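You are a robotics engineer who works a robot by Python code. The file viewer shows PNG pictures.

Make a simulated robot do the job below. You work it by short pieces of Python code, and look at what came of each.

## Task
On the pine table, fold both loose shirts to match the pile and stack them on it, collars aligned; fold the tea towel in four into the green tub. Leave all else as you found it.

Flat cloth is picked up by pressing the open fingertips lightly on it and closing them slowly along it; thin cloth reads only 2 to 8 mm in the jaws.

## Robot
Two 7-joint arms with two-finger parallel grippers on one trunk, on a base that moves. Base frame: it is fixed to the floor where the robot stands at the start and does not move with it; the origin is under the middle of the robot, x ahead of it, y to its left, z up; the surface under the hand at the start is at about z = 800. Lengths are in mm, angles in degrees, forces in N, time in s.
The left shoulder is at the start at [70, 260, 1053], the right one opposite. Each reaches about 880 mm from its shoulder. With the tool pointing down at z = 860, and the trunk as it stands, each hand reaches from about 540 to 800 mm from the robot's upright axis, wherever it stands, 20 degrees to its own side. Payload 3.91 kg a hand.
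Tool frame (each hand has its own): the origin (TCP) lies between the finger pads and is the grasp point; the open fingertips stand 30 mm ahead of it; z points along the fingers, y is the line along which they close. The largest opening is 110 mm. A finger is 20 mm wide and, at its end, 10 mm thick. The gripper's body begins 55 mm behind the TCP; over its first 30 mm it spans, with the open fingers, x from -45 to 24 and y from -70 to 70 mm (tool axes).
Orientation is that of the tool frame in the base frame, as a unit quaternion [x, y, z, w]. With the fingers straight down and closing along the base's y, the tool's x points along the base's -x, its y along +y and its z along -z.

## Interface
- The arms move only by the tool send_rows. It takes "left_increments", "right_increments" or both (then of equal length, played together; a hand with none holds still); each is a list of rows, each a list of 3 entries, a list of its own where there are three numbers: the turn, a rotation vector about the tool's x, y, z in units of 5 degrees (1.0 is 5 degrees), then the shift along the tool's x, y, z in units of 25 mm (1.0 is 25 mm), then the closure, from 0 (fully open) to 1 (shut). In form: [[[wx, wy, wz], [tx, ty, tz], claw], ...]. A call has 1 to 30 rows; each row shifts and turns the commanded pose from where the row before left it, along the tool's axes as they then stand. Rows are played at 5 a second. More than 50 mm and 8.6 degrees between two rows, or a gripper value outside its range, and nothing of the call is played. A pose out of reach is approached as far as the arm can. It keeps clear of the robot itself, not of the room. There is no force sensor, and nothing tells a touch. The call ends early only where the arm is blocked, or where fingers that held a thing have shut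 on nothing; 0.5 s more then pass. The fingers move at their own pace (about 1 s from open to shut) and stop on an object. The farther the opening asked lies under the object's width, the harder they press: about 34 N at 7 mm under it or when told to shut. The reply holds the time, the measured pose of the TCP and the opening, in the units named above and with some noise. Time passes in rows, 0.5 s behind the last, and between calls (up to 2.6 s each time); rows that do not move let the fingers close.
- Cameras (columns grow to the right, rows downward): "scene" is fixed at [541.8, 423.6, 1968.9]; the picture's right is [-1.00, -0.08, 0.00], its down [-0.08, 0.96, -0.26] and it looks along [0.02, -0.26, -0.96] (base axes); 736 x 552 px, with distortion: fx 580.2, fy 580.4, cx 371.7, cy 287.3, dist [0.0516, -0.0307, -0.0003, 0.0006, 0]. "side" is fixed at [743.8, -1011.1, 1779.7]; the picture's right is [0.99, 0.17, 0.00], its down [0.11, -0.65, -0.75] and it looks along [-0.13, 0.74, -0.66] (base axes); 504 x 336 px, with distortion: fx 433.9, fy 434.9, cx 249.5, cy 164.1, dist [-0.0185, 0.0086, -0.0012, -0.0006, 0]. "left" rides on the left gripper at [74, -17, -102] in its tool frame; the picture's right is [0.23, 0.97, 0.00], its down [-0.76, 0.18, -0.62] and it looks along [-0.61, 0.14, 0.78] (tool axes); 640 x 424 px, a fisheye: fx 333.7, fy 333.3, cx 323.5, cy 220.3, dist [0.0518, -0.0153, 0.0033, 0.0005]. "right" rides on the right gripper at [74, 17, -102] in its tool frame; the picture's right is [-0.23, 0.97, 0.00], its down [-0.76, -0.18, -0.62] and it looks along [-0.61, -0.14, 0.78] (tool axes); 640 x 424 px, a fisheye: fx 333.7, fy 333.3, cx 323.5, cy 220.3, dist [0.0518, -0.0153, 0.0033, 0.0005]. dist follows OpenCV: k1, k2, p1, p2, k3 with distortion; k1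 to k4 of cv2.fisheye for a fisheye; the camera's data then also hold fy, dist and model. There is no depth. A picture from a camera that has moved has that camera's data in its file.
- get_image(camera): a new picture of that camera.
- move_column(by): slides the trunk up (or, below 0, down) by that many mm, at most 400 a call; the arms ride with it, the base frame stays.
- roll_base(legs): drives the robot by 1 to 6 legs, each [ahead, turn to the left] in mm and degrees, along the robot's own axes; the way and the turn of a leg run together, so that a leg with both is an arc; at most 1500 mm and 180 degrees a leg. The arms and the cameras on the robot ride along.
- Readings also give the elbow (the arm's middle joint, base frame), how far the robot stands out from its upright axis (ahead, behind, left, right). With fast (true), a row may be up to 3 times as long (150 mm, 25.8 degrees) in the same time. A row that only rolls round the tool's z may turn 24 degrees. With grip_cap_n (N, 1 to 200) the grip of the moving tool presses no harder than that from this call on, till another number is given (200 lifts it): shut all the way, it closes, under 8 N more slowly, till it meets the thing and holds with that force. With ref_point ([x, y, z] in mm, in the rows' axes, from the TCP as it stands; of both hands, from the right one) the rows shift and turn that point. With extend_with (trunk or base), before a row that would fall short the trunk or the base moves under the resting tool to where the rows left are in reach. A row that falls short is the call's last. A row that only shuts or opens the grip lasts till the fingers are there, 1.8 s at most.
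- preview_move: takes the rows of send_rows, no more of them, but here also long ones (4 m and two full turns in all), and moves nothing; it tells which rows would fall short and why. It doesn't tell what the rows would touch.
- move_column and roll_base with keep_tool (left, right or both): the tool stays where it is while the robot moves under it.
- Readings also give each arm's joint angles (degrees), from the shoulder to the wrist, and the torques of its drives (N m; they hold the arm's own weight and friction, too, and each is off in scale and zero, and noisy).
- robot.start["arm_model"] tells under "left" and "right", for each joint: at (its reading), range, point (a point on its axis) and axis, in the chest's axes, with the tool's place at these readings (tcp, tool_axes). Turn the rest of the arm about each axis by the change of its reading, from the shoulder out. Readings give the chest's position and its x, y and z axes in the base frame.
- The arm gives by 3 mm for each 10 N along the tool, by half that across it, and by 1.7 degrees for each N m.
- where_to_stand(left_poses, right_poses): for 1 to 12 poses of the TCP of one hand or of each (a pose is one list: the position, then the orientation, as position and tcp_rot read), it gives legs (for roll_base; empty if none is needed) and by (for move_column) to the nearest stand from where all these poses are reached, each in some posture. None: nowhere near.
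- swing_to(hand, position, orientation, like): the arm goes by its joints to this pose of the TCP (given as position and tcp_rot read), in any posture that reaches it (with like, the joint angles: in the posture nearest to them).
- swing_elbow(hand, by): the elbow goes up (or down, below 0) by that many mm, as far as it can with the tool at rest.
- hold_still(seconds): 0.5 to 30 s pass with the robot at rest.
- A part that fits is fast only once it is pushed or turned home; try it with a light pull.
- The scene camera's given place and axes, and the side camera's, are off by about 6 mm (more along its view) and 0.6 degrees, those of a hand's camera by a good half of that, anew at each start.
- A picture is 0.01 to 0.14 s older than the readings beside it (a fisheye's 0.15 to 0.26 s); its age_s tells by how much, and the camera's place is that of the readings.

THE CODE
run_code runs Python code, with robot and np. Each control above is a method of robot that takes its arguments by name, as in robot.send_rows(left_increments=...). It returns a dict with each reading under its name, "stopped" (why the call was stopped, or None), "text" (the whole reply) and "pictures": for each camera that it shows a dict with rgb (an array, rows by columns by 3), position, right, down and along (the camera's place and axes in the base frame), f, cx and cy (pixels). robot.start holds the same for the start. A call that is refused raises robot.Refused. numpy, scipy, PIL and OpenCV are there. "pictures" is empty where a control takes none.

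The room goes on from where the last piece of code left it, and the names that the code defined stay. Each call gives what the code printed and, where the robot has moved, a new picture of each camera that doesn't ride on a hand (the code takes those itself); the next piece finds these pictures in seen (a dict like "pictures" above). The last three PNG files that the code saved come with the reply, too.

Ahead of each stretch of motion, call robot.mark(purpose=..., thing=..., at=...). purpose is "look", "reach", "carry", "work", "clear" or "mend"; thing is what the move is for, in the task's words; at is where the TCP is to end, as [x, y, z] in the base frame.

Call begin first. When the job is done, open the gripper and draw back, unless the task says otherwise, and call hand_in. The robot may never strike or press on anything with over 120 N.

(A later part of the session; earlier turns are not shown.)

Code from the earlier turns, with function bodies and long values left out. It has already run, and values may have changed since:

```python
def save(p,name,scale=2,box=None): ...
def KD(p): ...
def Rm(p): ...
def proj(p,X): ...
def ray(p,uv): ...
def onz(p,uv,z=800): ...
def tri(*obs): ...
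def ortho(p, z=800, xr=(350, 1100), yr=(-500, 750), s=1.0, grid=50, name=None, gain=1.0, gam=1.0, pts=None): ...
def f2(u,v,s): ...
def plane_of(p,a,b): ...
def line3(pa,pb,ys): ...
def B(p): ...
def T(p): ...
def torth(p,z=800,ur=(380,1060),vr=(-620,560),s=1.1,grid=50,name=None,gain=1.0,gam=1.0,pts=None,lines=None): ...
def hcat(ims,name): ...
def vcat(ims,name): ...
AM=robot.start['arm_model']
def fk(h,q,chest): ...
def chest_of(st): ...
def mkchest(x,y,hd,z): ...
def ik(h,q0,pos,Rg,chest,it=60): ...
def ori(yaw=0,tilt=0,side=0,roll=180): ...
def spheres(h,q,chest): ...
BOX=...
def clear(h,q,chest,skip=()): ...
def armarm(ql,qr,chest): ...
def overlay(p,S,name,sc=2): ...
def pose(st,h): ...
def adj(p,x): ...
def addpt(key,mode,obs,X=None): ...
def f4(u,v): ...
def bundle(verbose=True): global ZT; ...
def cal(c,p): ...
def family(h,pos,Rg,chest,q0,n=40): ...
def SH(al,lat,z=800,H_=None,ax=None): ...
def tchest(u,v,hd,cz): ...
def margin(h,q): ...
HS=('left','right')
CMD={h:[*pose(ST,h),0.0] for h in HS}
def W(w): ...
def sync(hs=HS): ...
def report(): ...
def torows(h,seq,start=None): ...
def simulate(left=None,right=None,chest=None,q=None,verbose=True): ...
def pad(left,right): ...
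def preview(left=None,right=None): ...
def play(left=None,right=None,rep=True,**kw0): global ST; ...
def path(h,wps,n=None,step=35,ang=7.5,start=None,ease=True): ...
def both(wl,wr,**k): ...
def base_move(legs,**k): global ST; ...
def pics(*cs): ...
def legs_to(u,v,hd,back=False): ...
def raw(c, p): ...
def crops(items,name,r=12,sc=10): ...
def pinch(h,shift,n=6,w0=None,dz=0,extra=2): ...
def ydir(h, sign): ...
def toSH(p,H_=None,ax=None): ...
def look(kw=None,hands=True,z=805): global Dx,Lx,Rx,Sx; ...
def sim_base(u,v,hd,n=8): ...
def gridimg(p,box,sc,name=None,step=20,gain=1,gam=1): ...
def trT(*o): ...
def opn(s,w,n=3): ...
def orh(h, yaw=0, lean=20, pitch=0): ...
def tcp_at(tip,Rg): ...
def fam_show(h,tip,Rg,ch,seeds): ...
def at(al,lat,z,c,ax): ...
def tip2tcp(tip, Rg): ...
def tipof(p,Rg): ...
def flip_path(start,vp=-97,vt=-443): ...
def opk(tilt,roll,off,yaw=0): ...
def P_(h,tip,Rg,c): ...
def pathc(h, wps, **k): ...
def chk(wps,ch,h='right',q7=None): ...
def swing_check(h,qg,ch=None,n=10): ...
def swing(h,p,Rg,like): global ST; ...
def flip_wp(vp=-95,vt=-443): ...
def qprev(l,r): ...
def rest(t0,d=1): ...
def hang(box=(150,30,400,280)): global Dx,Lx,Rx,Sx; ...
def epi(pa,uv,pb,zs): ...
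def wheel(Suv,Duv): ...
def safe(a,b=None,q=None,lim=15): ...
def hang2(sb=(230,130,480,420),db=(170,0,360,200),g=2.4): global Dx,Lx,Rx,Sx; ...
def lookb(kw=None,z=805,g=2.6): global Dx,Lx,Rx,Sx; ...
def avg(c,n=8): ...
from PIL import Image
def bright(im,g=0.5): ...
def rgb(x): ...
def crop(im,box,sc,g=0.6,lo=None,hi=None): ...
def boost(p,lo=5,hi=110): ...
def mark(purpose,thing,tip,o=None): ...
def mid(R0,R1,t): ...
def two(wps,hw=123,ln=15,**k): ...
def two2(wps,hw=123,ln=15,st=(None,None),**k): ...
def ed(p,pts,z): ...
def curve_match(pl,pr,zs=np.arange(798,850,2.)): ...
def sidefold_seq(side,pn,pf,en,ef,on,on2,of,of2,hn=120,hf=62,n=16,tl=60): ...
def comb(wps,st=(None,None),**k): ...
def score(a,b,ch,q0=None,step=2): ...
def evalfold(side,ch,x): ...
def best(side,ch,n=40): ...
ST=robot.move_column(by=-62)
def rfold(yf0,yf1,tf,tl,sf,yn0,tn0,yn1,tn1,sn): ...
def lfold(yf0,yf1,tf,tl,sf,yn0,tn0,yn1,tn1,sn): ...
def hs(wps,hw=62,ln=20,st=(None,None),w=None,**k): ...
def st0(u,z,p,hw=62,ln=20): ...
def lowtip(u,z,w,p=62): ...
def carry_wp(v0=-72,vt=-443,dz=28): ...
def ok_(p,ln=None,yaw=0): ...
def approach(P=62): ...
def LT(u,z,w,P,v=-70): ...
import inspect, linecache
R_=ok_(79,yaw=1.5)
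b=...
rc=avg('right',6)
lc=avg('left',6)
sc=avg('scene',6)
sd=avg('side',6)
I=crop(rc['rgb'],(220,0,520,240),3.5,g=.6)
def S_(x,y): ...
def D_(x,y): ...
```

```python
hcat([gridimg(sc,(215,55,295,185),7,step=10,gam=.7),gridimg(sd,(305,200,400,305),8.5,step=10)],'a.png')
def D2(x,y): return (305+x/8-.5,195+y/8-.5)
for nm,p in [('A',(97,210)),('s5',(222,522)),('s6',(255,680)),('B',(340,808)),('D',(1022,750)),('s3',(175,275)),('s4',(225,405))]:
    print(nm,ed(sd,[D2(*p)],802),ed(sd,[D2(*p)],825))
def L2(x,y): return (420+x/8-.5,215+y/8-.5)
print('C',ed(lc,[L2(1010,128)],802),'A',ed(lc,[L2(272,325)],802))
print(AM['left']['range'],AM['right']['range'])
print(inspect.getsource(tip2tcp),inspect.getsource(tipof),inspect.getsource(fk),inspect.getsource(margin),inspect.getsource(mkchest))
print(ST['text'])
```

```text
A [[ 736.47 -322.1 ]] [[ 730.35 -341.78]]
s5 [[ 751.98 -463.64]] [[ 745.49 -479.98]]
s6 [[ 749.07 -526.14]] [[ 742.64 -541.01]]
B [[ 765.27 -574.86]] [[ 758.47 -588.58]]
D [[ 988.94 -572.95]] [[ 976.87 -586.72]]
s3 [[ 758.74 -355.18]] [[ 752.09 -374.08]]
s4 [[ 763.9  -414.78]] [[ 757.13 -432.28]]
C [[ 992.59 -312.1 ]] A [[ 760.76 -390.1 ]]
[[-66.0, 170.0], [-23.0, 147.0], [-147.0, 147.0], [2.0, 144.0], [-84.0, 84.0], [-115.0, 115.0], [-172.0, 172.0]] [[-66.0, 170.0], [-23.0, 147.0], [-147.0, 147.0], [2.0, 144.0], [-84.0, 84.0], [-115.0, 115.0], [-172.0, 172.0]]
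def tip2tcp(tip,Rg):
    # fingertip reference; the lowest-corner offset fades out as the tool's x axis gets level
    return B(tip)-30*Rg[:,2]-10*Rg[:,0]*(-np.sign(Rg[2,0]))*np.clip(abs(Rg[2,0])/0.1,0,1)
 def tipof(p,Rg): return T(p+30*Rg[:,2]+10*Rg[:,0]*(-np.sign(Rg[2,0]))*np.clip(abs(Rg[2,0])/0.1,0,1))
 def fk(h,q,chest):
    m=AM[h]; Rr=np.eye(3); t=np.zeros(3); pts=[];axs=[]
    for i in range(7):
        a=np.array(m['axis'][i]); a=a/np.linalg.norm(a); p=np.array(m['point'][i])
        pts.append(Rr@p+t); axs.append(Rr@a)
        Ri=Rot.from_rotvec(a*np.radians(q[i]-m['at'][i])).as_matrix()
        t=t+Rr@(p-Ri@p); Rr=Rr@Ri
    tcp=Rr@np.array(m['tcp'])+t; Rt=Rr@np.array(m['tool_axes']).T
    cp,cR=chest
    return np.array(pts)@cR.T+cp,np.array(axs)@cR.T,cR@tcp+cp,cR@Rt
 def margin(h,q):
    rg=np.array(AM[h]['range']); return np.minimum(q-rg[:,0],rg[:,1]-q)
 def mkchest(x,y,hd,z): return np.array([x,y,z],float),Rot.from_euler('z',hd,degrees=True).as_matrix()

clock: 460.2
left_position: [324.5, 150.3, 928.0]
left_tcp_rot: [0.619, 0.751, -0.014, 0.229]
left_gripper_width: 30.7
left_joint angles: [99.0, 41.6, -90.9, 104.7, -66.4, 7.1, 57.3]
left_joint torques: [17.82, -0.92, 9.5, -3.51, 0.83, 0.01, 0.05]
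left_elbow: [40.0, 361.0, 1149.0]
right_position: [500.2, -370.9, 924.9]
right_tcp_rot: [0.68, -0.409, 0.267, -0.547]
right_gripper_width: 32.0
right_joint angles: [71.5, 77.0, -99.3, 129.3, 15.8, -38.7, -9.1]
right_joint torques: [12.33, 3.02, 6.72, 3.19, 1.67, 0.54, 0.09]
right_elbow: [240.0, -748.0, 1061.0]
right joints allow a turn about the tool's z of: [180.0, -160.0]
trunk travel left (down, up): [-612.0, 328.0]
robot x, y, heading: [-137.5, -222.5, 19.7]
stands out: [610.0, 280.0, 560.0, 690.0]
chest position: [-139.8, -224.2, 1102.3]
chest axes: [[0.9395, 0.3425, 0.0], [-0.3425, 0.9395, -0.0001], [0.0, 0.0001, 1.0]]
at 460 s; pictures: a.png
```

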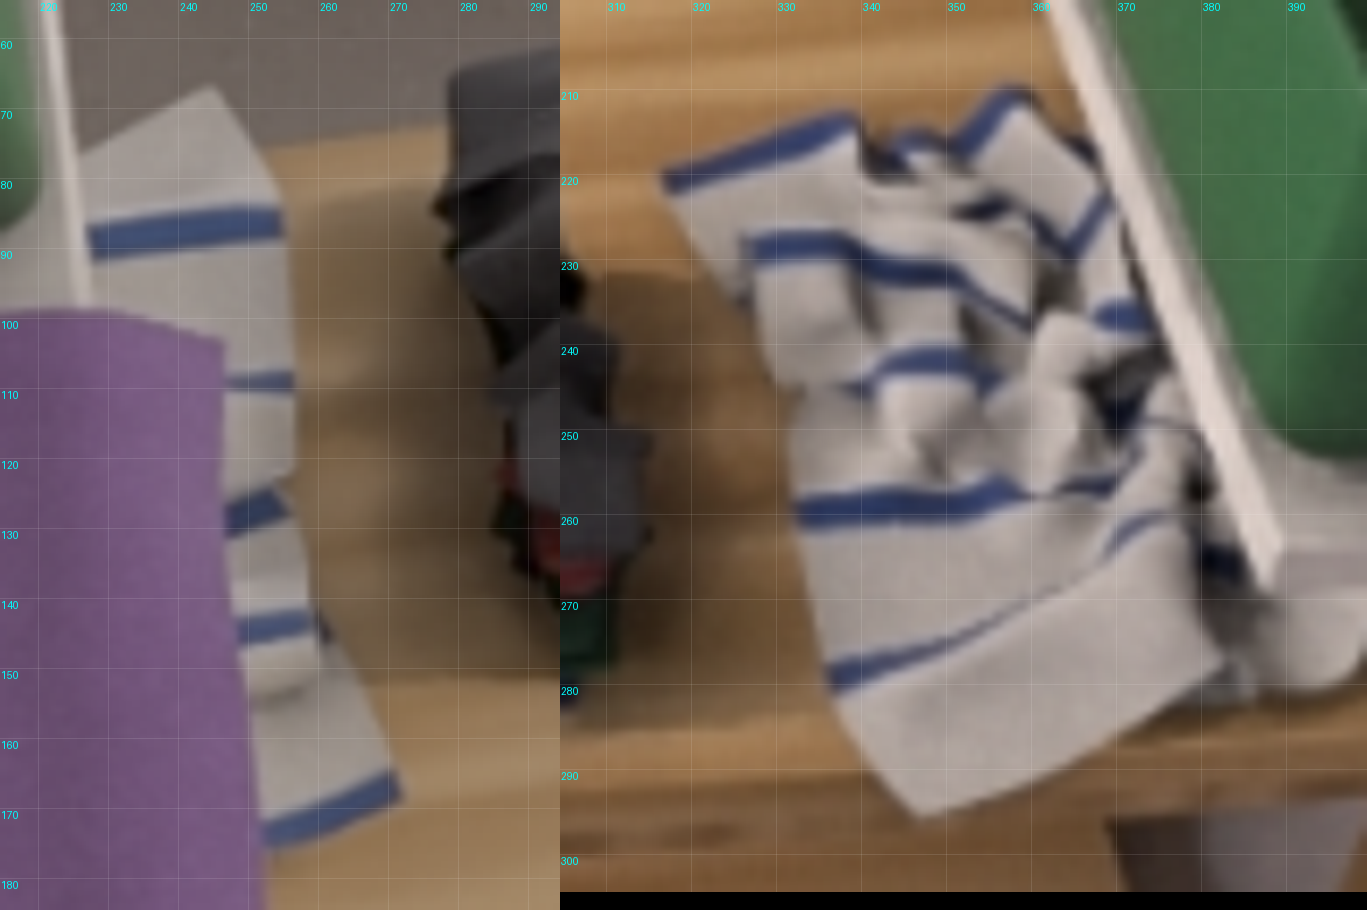

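```python
for nm,s,d in [('A',(271.7,169),(316.3,219.7)),('A stripe in',(270,164),(317.5,222.3)),('B',(244.6,66.3),(346.5,295.5)),('s6 r',(253.8,83.5),(336.3,281)),('s6 l',(254.3,88),(335.5,277.8)),('s5 r',(255.8,107),(332.3,261.5)),('s5 l',(256,110),(332,258.3)),('s3',(258.5,143),(326.3,229)),('s2',(261,146),(325.3,235))]:
    print(nm,trT((sc,s),(sd,d)))
BOX['pile']=([470,-535,800],[705,-352,912])
rng=np.random.default_rng(0)
def sols(h,tip,Rg,ch,n=40,seed=None):
    out=[]; rg=np.array(AM[h]['range']); p=tip2tcp(tip,Rg)
    for i in range(n):
        q0=rng.uniform(rg[:,0]+15,rg[:,1]-15) if seed is None else np.clip(np.array(seed)+rng.normal(0,20,7),rg[:,0]+3,rg[:,1]-3)
        q,e=ik(h,q0,p,Rg,ch)
        if e<3e-3:
            c_=clear(h,q,ch); out.append((min(margin(h,q).min(),30),q,c_))
    return sorted(out,key=lambda x:-x[0])
for bu in (40,90):
  ch=tchest(bu,-183+(bu+187)*0.1,5.7,1102)
  for yaw,tilt in [(-20,40),(-35,40),(-45,35),(-35,50)]:
    s=sols('left',(765,-338,800),ori(yaw,tilt),ch,8,[95,10,-110,70,0,0,0])
    print(bu,yaw,tilt,[(round(m),np.round(q),{k:v for k,v in c_.items() if v<60}) for m,q,c_ in s[:1]])
```

```text
A (array([ 738. , -318.1,  802.1]), [1.7, 1.7])
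A stripe in (array([ 739.6, -329.6,  803.6]), [2.1, 2.1])
B (array([ 765.6, -577.3,  806.3]), [2.8, 2.8])
s6 r (array([ 750.3, -531.9,  804. ]), [3.0, 3.0])
s6 l (array([ 750.8, -521.3,  802.7]), [2.9, 2.9])
s5 r (array([ 752.9, -471.5,  805.2]), [2.9, 2.9])
s5 l (array([ 753.4, -462.7,  807.4]), [2.5, 2.5])
s3 (array([ 755.4, -372.6,  822.7]), [2.9, 2.9])
s2 (array([ 753.7, -376.8,  801.4]), [2.5, 2.5])
40 -20 40 []
40 -35 40 []
40 -45 35 []
40 -35 50 []
90 -20 40 []
90 -35 40 []
90 -45 35 []
90 -35 50 [(4, array([  86.,  -19., -109.,   55.,  -31.,  -21.,  -61.]), {'table': 30, 'pile': -15})]
at 460 s; pictures: none, as the robot has not moved
```

```python
def arc(p0,d,turn):
    u,v,h=p0; n=50
    for i in range(n):
        hh=np.radians(h+turn*(i+.5)/n); u+=d/n*np.cos(hh); v+=d/n*np.sin(hh)
    return (u,v,h+turn)
def basenow():
    x,y,h0=ST['robot x, y, heading']; p=T([x,y,0]); return (p[0],p[1],h0-14)
for d,turn in [(270,-15),(270,-25),(240,-25),(270,-32)]:
  bp=arc(basenow(),d,turn); ch=tchest(*bp,1090)
  for yaw,tilt in [(-35,40),(-45,40),(-45,30),(-55,40)]:
    s=sols('left',(765,-338,800),ori(yaw,tilt),ch,6,[95,10,-110,70,0,0,0])
    print(np.round(bp),yaw,tilt,[(round(m),np.round(q),{k:v for k,v in c_.items() if v<60}) for m,q,c_ in s[:1]])
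```

```text
[  82. -191.   -9.] -35 40 [(27, array([  93.,    4., -108.,   75.,  -45.,  -21.,  -48.]), {'cloths': 38, 'table': 43, 'pile': -22})]
[  82. -191.   -9.] -45 40 [(16, array([ 103.,    0., -131.,   77.,  -24.,   -7.,  -43.]), {'cloths': 36, 'table': 43, 'pile': -8})]
[  82. -191.   -9.] -45 30 [(22, array([  97.,   -1., -112.,   63.,  -47.,   -0.,  -57.]), {'shelf': 33, 'cloths': 5, 'table': 53, 'pile': -18})]
[  82. -191.   -9.] -55 40 [(23, array([  99.,    5., -124.,   75.,  -25.,   -2.,  -59.]), {'shelf': 49, 'cloths': 25, 'table': 43, 'pile': 6})]
[  79. -214.  -19.] -35 40 [(24, array([ 102.,   18., -123.,   92.,  -39.,  -23.,  -34.]), {'cloths': 33, 'table': 43, 'pile': -22})]
[  79. -214.  -19.] -45 40 [(21, array([ 103.,   20., -126.,   92.,  -30.,  -17.,  -46.]), {'shelf': 50, 'cloths': 25, 'table': 43, 'pile': -8})]
[  79. -214.  -19.] -45 30 [(13, array([ 108.,   12., -134.,   85.,  -31.,   -1.,  -39.]), {'shelf': 31, 'cloths': 2, 'table': 53, 'pile': -18})]
[  79. -214.  -19.] -55 40 [(30, array([  93.,   27., -107.,   89.,  -38.,  -14.,  -68.]), {'shelf': 38, 'cloths': 17, 'table': 43, 'pile': 6})]
[  49. -211.  -19.] -35 40 [(15, array([ 105.,   14., -132.,   86.,  -31.,  -16.,  -33.]), {'cloths': 41, 'table': 43, 'pile': -22})]
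[  49. -211.  -19.] -45 40 [(11, array([ 106.,   16., -136.,   85.,  -22.,  -10.,  -43.]), {'shelf': 58, 'cloths': 32, 'table': 43, 'pile': -8})]
[  49. -211.  -19.] -45 30 [(15, array([ 105.,   12., -132.,   76.,  -33.,    3.,  -45.]), {'shelf': 36, 'cloths': 8, 'table': 53, 'pile': -18})]
[  49. -211.  -19.] -55 40 [(30, array([ 86.,  27., -94.,  80., -44., -13., -78.]), {'shelf': 43, 'cloths': 22, 'table': 43, 'pile': 6})]
[  75. -230.  -26.] -35 40 [(20, array([ 105.,   29., -127.,  102.,  -38.,  -27.,  -32.]), {'shelf': 55, 'cloths': 28, 'table': 43, 'pile': -22})]
[  75. -230.  -26.] -45 40 [(19, array([ 105.,   33., -128.,  101.,  -31.,  -22.,  -47.]), {'shelf': 45, 'cloths': 20, 'table': 43, 'pile': -8})]
[  75. -230.  -26.] -45 30 [(30, array([ 100.,   31., -115.,   93.,  -48.,  -12.,  -49.]), {'shelf': 17, 'cloths': -10, 'table': 53, 'pile': -18})]
[  75. -230.  -26.] -55 40 [(30, array([ 89.,  41., -99.,  98., -43., -19., -70.]), {'shelf': 35, 'cloths': 16, 'table': 43, 'pile': 6})]
at 460 s; pictures: none, as the robot has not moved
```

```python
o=(0,20)
b=path('right',[((455,-465,965),mid(CMD['right'][1],ori(*o),0.55),W(20)),((512,-446,930),o,W(14))])
b1=path('right',[((522,-445,905),o,W(16)),((524,-445,886),o,W(45)),((524,-445,884),o,W(76))],start=b[-1],n=7)
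b1+=[b1[-1]]
b2=path('right',[((535,-445,915),o,W(76)),((580,-444,935),o,W(20)),((606,-443,925),o,W(14))],start=b1[-1],n=6)
b3=path('right',[((610,-443,908),o,W(16)),((611,-443,888),o,W(45)),((611,-443,886),o,W(76))],start=b2[-1],n=7)
b3+=[b3[-1]]
print(len(b)); q=simulate(None,b); q=simulate(None,b1+b2+b3,q=q); preview(None,b+b1+b2+b3)
print([(round(m),np.round(q)) for m,q,c_ in sols('right',(512,-446,930),ori(*o),chest_of(ST),8,[100,10,-115,95,-50,-20,-25])])
```

```text
16
n 16 {'r.pile': (38, 15), 'r.marg': (8, 15)} {'left': array([ 99.,  42., -91., 105., -66.,   7.,  57.]), 'right': array([ 110.,   35., -106.,   78.,  -76.,    2.,  -41.])}
n 22 {'r.pile': (-8, 5), 'r.marg': (9, 0)} {'left': array([ 99.,  42., -91., 105., -66.,   7.,  57.]), 'right': array([ 101.,   15., -116.,   31.,  -67.,   17.,  -63.])}
preview: every row is in reach
[(21, array([ 118.,   32., -124.,   81.,  -63.,   10.,  -35.])), (18, array([ 116.,   33., -120.,   80.,  -66.,    8.,  -36.])), (17, array([ 116.,   33., -119.,   80.,  -67.,    8.,  -37.])), (17, array([ 116.,   33., -119.,   80.,  -67.,    8.,  -37.])), (17, array([ 116.,   33., -118.,   80.,  -67.,    8.,  -37.])), (15, array([ 115.,   33., -117.,   80.,  -69.,    7.,  -38.])), (6, array([ 108.,   35., -102.,   77.,  -78.,    0.,  -42.])), (3, array([ 126.,   26., -144.,   84.,  -46.,   18.,  -26.]))]
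at 460 s; pictures: scene, side
```

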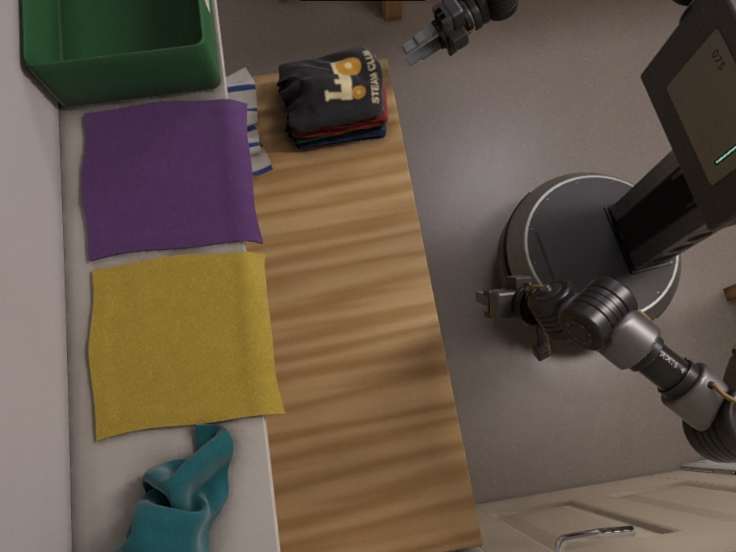

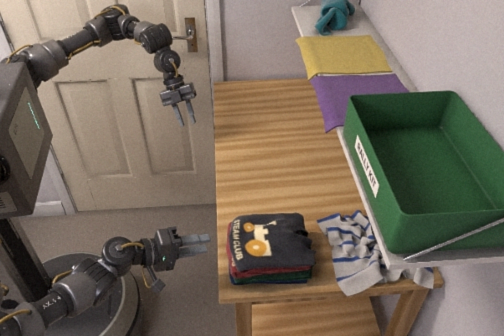

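```python
o=(0,28)
b=path('right',[((455,-465,965),mid(CMD['right'][1],ori(*o),0.55),W(20)),((512,-446,932),o,W(14))])
b1=path('right',[((520,-445,905),o,W(16)),((522,-445,885),o,W(45)),((522,-445,882),o,W(76))],start=b[-1],n=7)
b1+=[b1[-1]]
b2=path('right',[((530,-445,912),o,W(76)),((570,-444,940),o,W(30))],start=b1[-1],n=5)
mark('work','black shirt (smooth it flat)',(522,-445,882),o)
if safe(None,b+b1+b2,lim=-15): play(None,b+b1+b2)
sc=avg('scene',4); sd=avg('side',4); rc,=pics('right')
hcat([crop(sc['rgb'],(260,30,400,160),5.5,g=.55),crop(sd['rgb'],(215,200,335,300),6.5,g=.6)],'a.png'); Image.fromarray(rc['rgb']).save('b.png')
```

```text
n 28 {'r.pile': (-11, 21), 'r.marg': (11, 14)} {'right': array([ 108.,   32., -105.,   69.,  -70.,   -3.,  -47.])}
preview: every row is in reach
left tip [359.46  65.17 897.65] err [-2.4  -0.54  1.8 ] w 30.7 q [ 99.  42. -91. 105. -66.   7.  57.] {'shelf': 354, 'cloths': 324, 'tub': 534, 'wall': 618, 'table': 185, 'door': 106, 'handle': 108, 'pile': 421}
right tip [ 567.95 -445.3   943.14] err [-2.17 -1.33  3.12] w 30.4 q [ 109.   32. -106.   70.  -69.   -2.  -46.] {'shelf': 154, 'cloths': 189, 'tub': 159, 'wall': 428, 'table': 198, 'door': 887, 'handle': 832, 'pile': 50}
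base [-187.24 -182.63] 5.7 chest z 1101.0 aa 400 t 466.4 stopped None
at 466 s; pictures: scene, side, a.png, b.png
```

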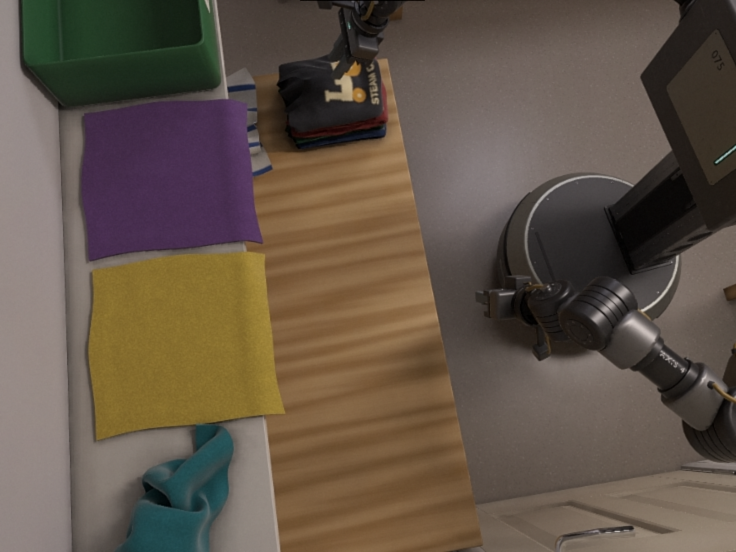

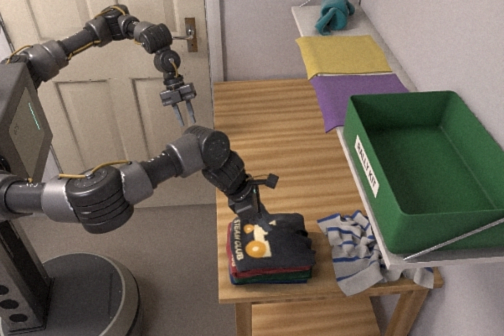

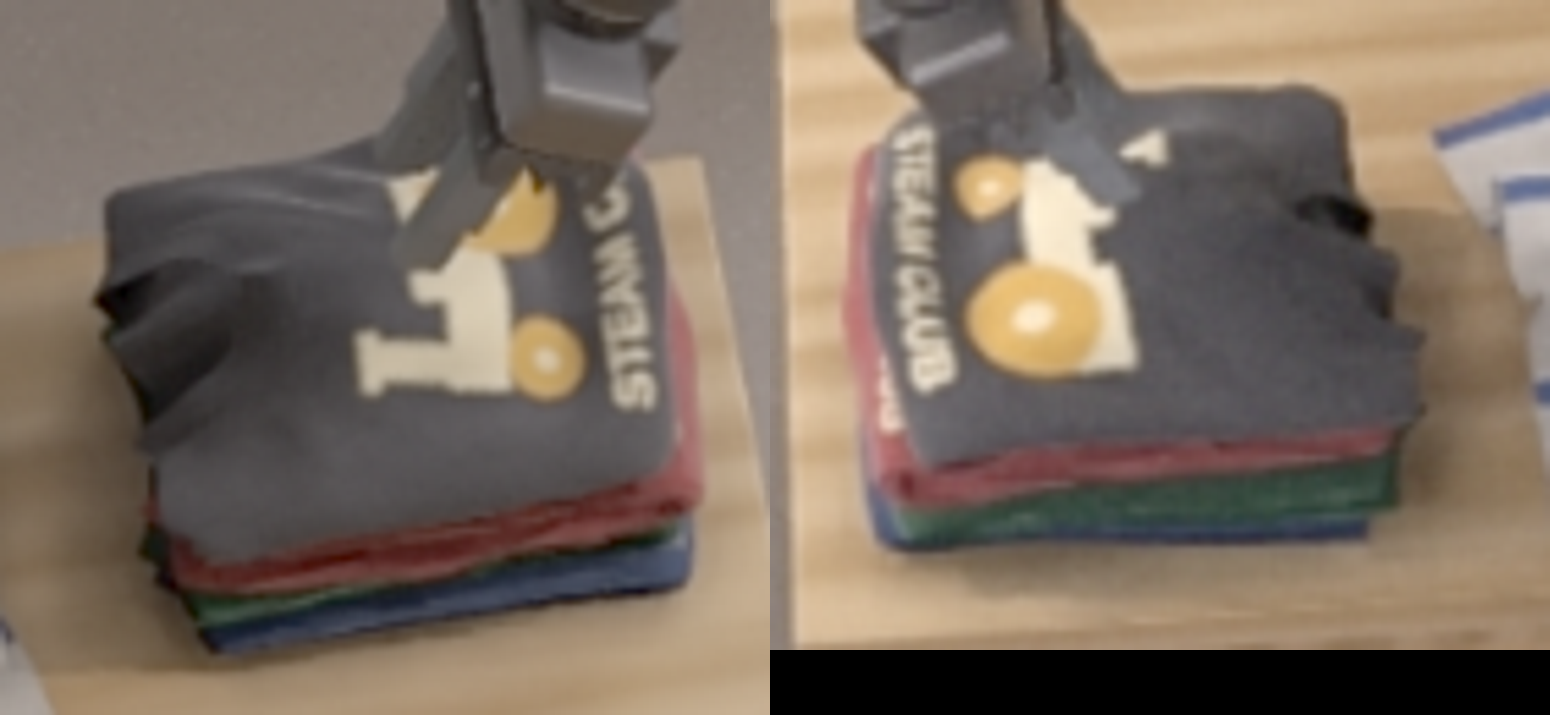

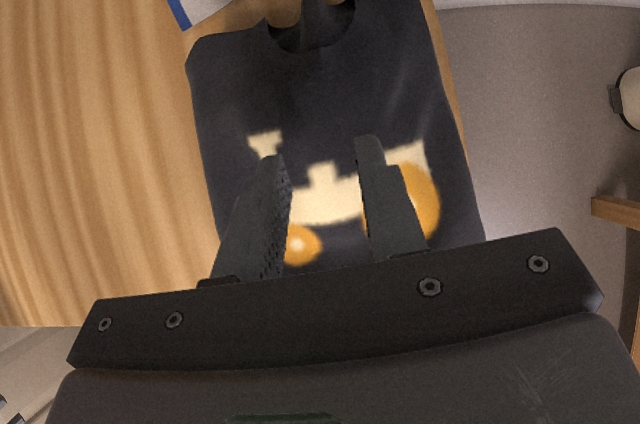

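```python
o=(0,28)
b2=path('right',[((600,-441,928),o,W(12)),((612,-440,906),o,W(14)),((613,-440,885),o,W(48)),((613,-440,881),o,W(84))],n=10)
b2+=[b2[-1]]*2
b3=path('right',[((610,-440,920),o,W(84)),((540,-410,975),(15,35),W(60)),((410,-325,990),(48,45),W(38))],start=b2[-1])
a3=path('left',[((335,70,915),(-22,48),W(36))],n=len(b2)+len(b3))
q=simulate(a3,b2+b3)
bp=arc(basenow(),270,-22); print(bp); ch=tchest(*bp,1101)
for h in HS:
    _,_,tcp,Rt=fk(h,q[h],ch); print(h,T(tcp+30*Rt[:,2]),clear(h,q[h],ch))
mark('work','black shirt (smooth it flat)',(613,-440,881),o)
if safe(a3,b2+b3,lim=-15):
    play(a3[:len(b2)],b2,rep=False)
    mark('clear','black shirt',(410,-325,990),(48,45))
    play(a3[len(b2):],b3)
sc=avg('scene',4); sd=avg('side',4)
hcat([crop(sc['rgb'],(260,30,400,160),5.5,g=.55),crop(sd['rgb'],(215,200,335,300),6.5,g=.6)],'a.png')
```

```text
n 23 {'l.door': (64, 22), 'l.marg': (12, 21), 'r.pile': (-12, 9), 'r.marg': (15, 0)} {'left': array([100.,  51., -96., 132., -55., -31., -45.]), 'right': array([111.,  52., -96., 118., -52.,  -4., -63.])}
(np.float64(79.9545313217375), np.float64(-207.41373035607677), -16.3)
left [ 666.7  -176.64  922.39] {'shelf': 95, 'cloths': 65, 'tub': 209, 'wall': 356, 'table': 148, 'door': 233, 'handle': 230, 'pile': 176}
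right [ 587.59 -562.76  997.11] {'shelf': 179, 'cloths': 304, 'tub': 182, 'wall': 452, 'table': 227, 'door': 943, 'handle': 893, 'pile': 101}
n 23 {'l.marg': (12, 21), 'r.pile': (-12, 9), 'r.marg': (15, 0)} {'left': array([100.,  51., -96., 132., -55., -31., -45.]), 'right': array([111.,  52., -96., 118., -52.,  -4., -63.])}
preview: every row is in reach
left tip [333.29  69.73 916.54] err [-1.77 -0.21  1.49] w 36.7 q [ 99.  51. -94. 133. -56. -32. -44.] {'shelf': 437, 'cloths': 407, 'tub': 607, 'wall': 702, 'table': 209, 'door': 63, 'handle': 110, 'pile': 436}
right tip [ 408.16 -325.89  992.39] err [-1.91 -1.02  2.32] w 37.4 q [112.  52. -98. 118. -51.  -4. -62.] {'shelf': 330, 'cloths': 313, 'tub': 337, 'wall': 602, 'table': 232, 'door': 840, 'handle': 776, 'pile': 119}
base [-187.24 -182.63] 5.7 chest z 1102.0 aa 348 t 472.2 stopped None
at 472 s; pictures: scene, side, a.png
```

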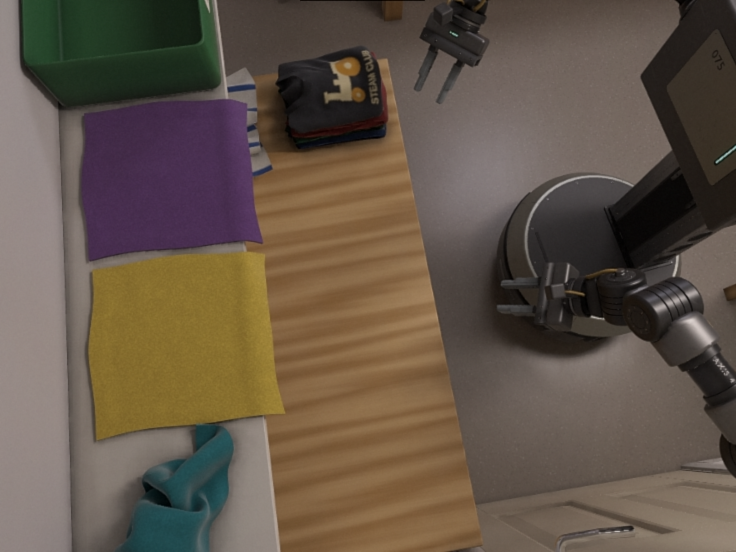

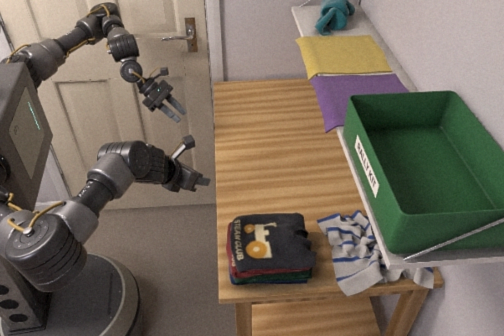

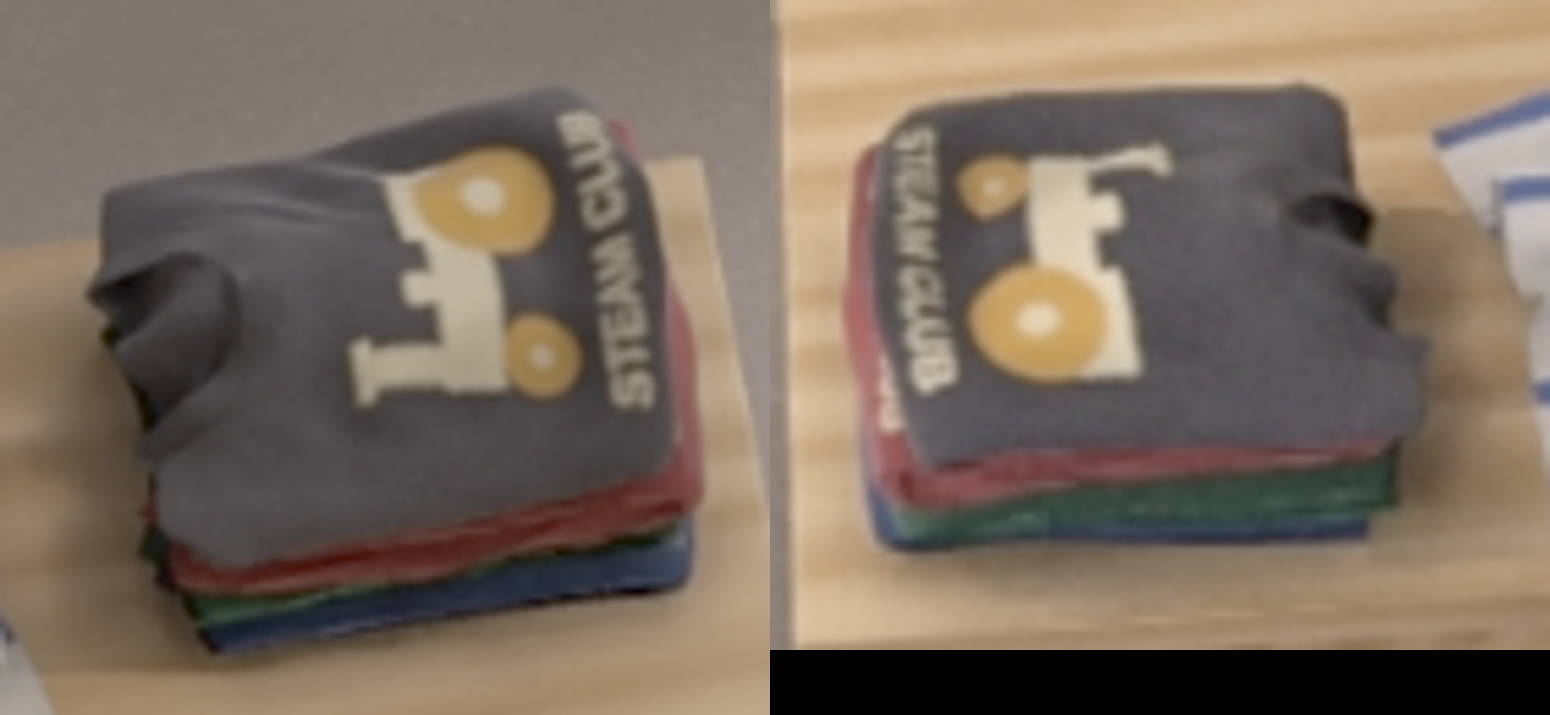

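```python
w={}
for t in np.linspace(0,1,11):
    ch=tchest(*arc(basenow(),265*t,-22*t),ST['chest position'][2])
    for h in HS:
        for k,c_ in clear(h,ST[h+'_joint angles'],ch).items(): w[h[0]+k]=min(w.get(h[0]+k,1e9),c_)
print({k:v for k,v in w.items() if v<120})
if min(w.values())>35:
    mark('reach','tea towel',(660,-175,920),(-44,48))
    base_move([[265,-22]])
lc=avg('left',4); rc=avg('right',4)
Image.fromarray(lc['rgb'].astype(np.uint8)).resize((1280,848),Image.BICUBIC).save('a.png'); Image.fromarray(rc['rgb'].astype(np.uint8)).resize((1280,848),Image.BICUBIC).save('b.png')
```

```text
{'lshelf': 102, 'lcloths': 72, 'ldoor': 64, 'lhandle': 65, 'rpile': 97}
left tip [ 653.7  -164.52  916.32] err [0. 0. 0.] w 36.7 q [ 99.  51. -94. 133. -57. -32. -44.] {'shelf': 104, 'cloths': 74, 'tub': 220, 'wall': 366, 'table': 149, 'door': 227, 'handle': 219, 'pile': 183}
right tip [ 577.33 -559.7   991.37] err [0. 0. 0.] w 37.4 q [112.  52. -98. 118. -51.  -4. -62.] {'shelf': 184, 'cloths': 301, 'tub': 186, 'wall': 456, 'table': 228, 'door': 942, 'handle': 892, 'pile': 100}
base [  72.26 -204.56] -15.8 chest z 1101.9 aa 346 t 474.5 stopped None
at 475 s; pictures: scene, side, a.png, b.png
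```

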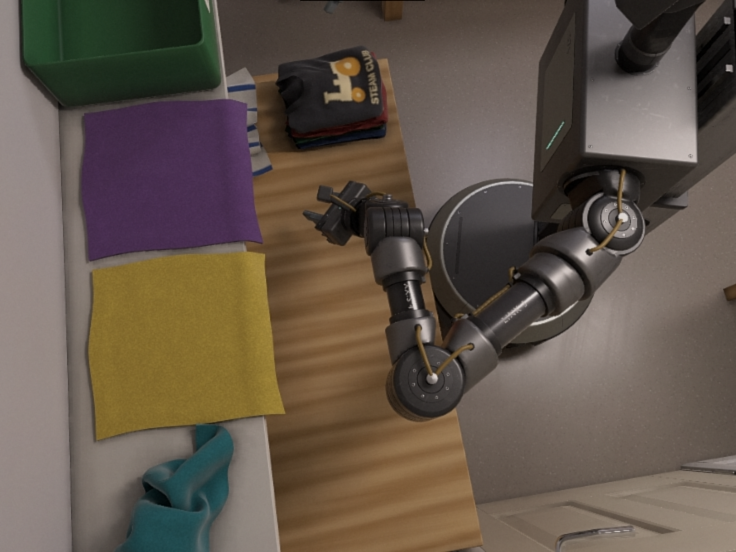

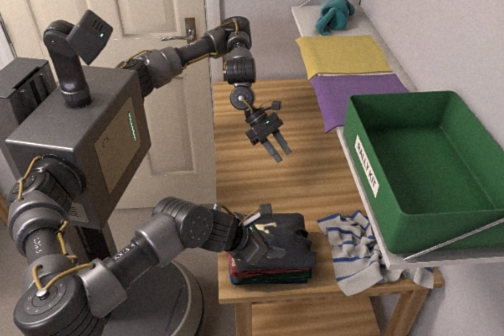

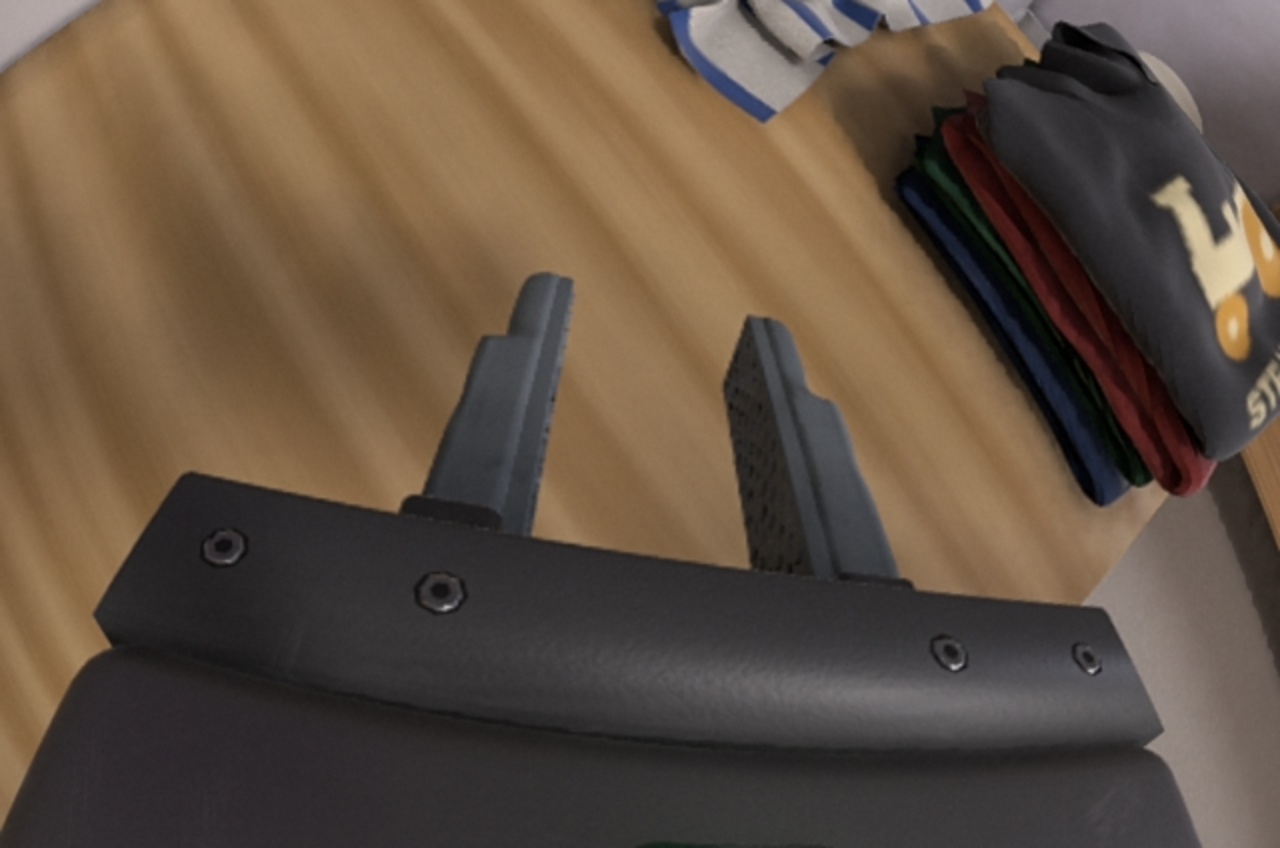

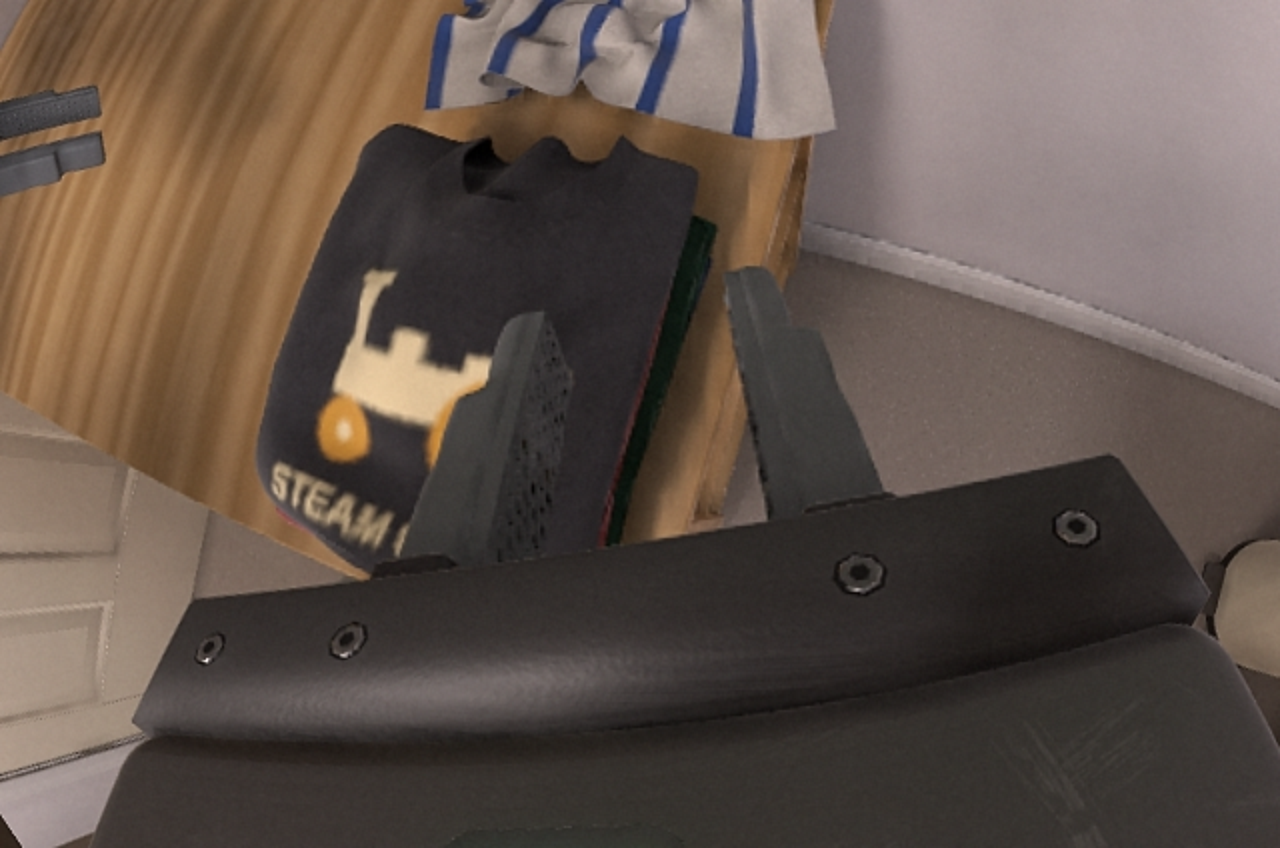

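```python
print('A by left cam',ed(lc,[(381.5,61)],802),'by right',ed(rc,[(212.5,54.5)],802))
oA=(-55,48)
a=path('left',[((748,-303,845),oA,W(36))])
a2=path('left',[((770,-336,800),oA,W(36))],start=a[-1],n=4)
simulate(a+a2,None)
mark('reach','tea towel corner',(770,-336,800),oA)
if safe(a,None,lim=10): play(a,None)
lc=avg('left',4)
Image.fromarray(lc['rgb'].astype(np.uint8)).resize((1280,848),Image.BICUBIC).save('a.png')
y=np.array([np.cos(np.radians(35)),np.sin(np.radians(35))]); P=np.array([770,-336])
torth(lc,802,(690,900),(-440,-250),4,20,'b.png',pts=[P,P+18*y,P+28*y,P-18*y,P-28*y])
```

```text
A by left cam [[ 739.16 -321.21]] by right [[ 737.07 -323.71]]
n 11 {'l.shelf': (52, 6), 'l.cloths': (24, 6), 'l.table': (33, 10), 'l.pile': (17, 10), 'l.marg': (15, 0)} {'left': array([ 82.,  26., -96.,  86., -32., -19., -81.]), 'right': array([112.,  52., -98., 118., -51.,  -4., -62.])}
n 7 {'l.cloths': (24, 6), 'l.marg': (15, 0)} {'left': array([ 87.,  32., -94.,  97., -38., -21., -75.])}
preview: every row is in reach
left tip [ 747.57 -302.71  845.36] err [-0.54  0.35  0.29] w 36.7 q [ 87.  32. -95.  97. -38. -21. -76.] {'shelf': 52, 'cloths': 25, 'tub': 117, 'wall': 254, 'table': 78, 'door': 341, 'handle': 327, 'pile': 51}
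right tip [ 576.66 -558.9   992.29] err [-0.73  0.8   0.9 ] w 37.4 q [112.  52. -98. 118. -51.  -4. -62.] {'shelf': 185, 'cloths': 300, 'tub': 187, 'wall': 456, 'table': 229, 'door': 941, 'handle': 891, 'pile': 101}
base [  72.26 -204.56] -15.8 chest z 1100.8 aa 286 t 476.6 stopped None
at 477 s; pictures: scene, side, a.png, b.png
```

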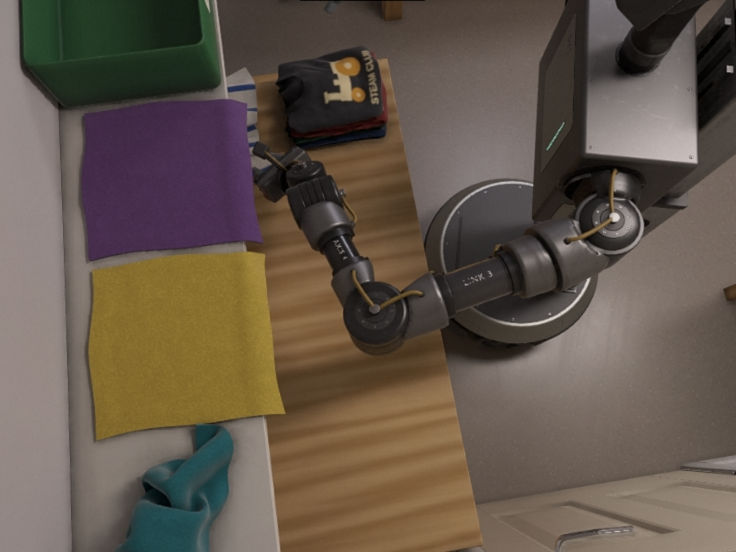

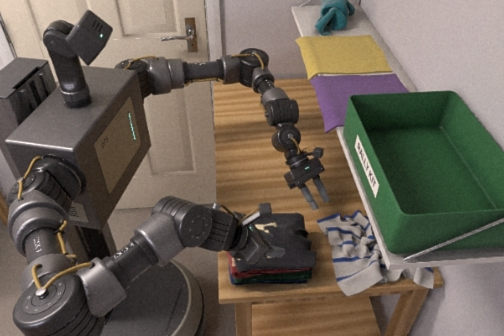

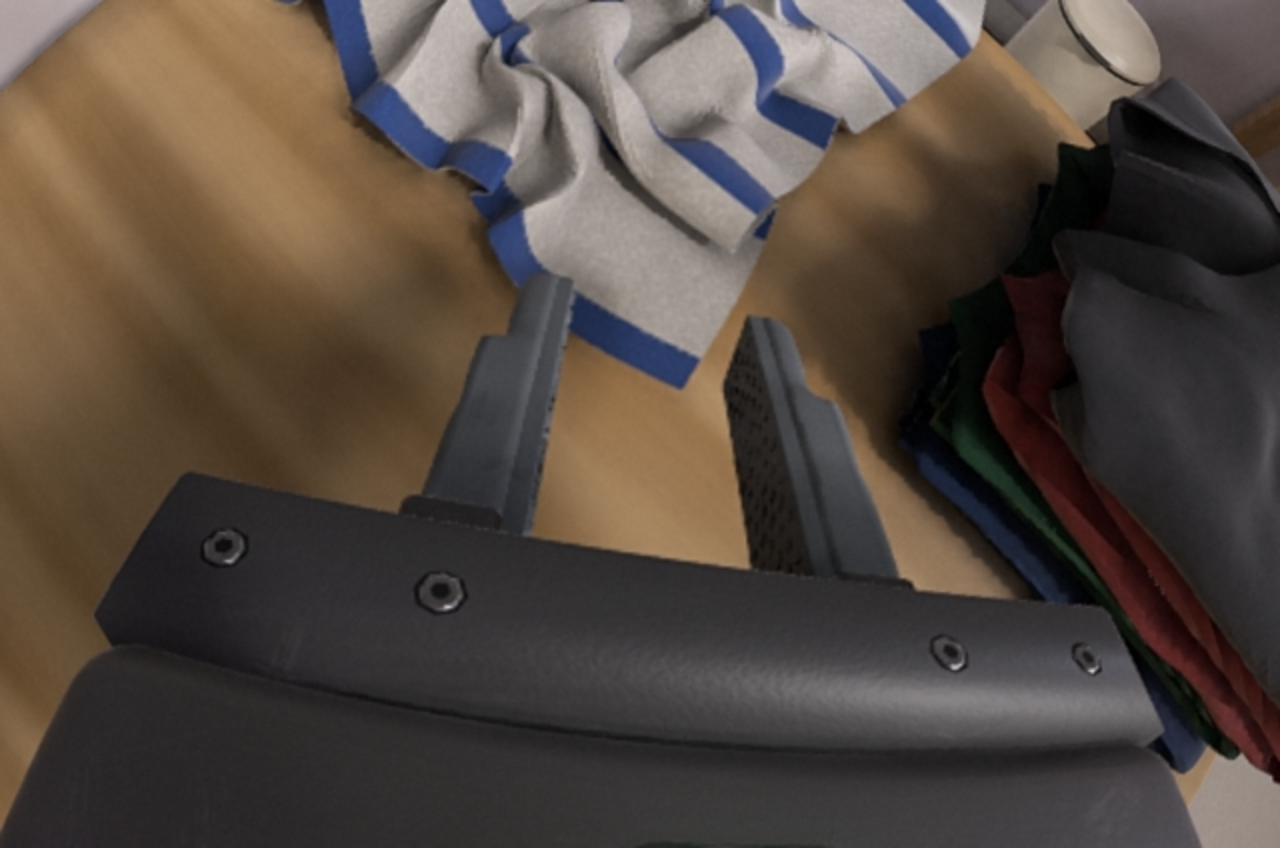

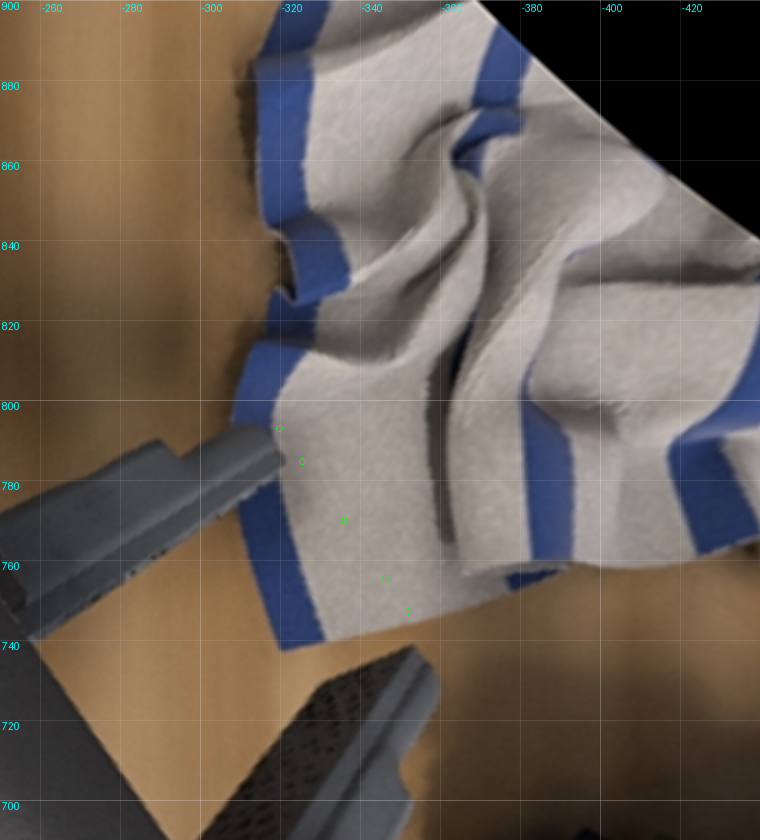

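```python
a=path('left',[((764,-326,815),oA,W(36)),((767,-330,800),oA,W(36))],n=6)
a+=[a[-1]]
mark('reach','tea towel corner',(767,-330,800),oA)
if safe(a,None,lim=10) and play(a,None,rep=False):
    a=pinch('left',(0,0),n=7)
    play(a,None)
lc,=pics('left'); Image.fromarray(lc['rgb']).resize((1280,848),Image.BICUBIC).save('a.png')
```

```text
n 7 {'l.cloths': (25, 0), 'l.table': (33, 5), 'l.pile': (23, 5), 'l.marg': (47, 0)} {'left': array([ 82.,  27., -97.,  87., -32., -19., -81.])}
preview: every row is in reach
left tip [ 766.53 -329.99  801.93] err [-0.65  0.17  1.79] w 2.6 q [ 82.  27. -96.  87. -32. -20. -81.] {'shelf': 70, 'cloths': 52, 'tub': 146, 'wall': 235, 'table': 35, 'door': 374, 'handle': 352, 'pile': 23}
right tip [ 576.39 -559.15  992.29] err [-0.99  0.56  0.9 ] w 37.4 q [112.  52. -98. 118. -51.  -4. -62.] {'shelf': 185, 'cloths': 301, 'tub': 188, 'wall': 457, 'table': 229, 'door': 941, 'handle': 891, 'pile': 101}
base [  72.26 -204.56] -15.8 chest z 1100.8 aa 285 t 486.7 stopped None
at 487 s; pictures: scene, side, a.png
```

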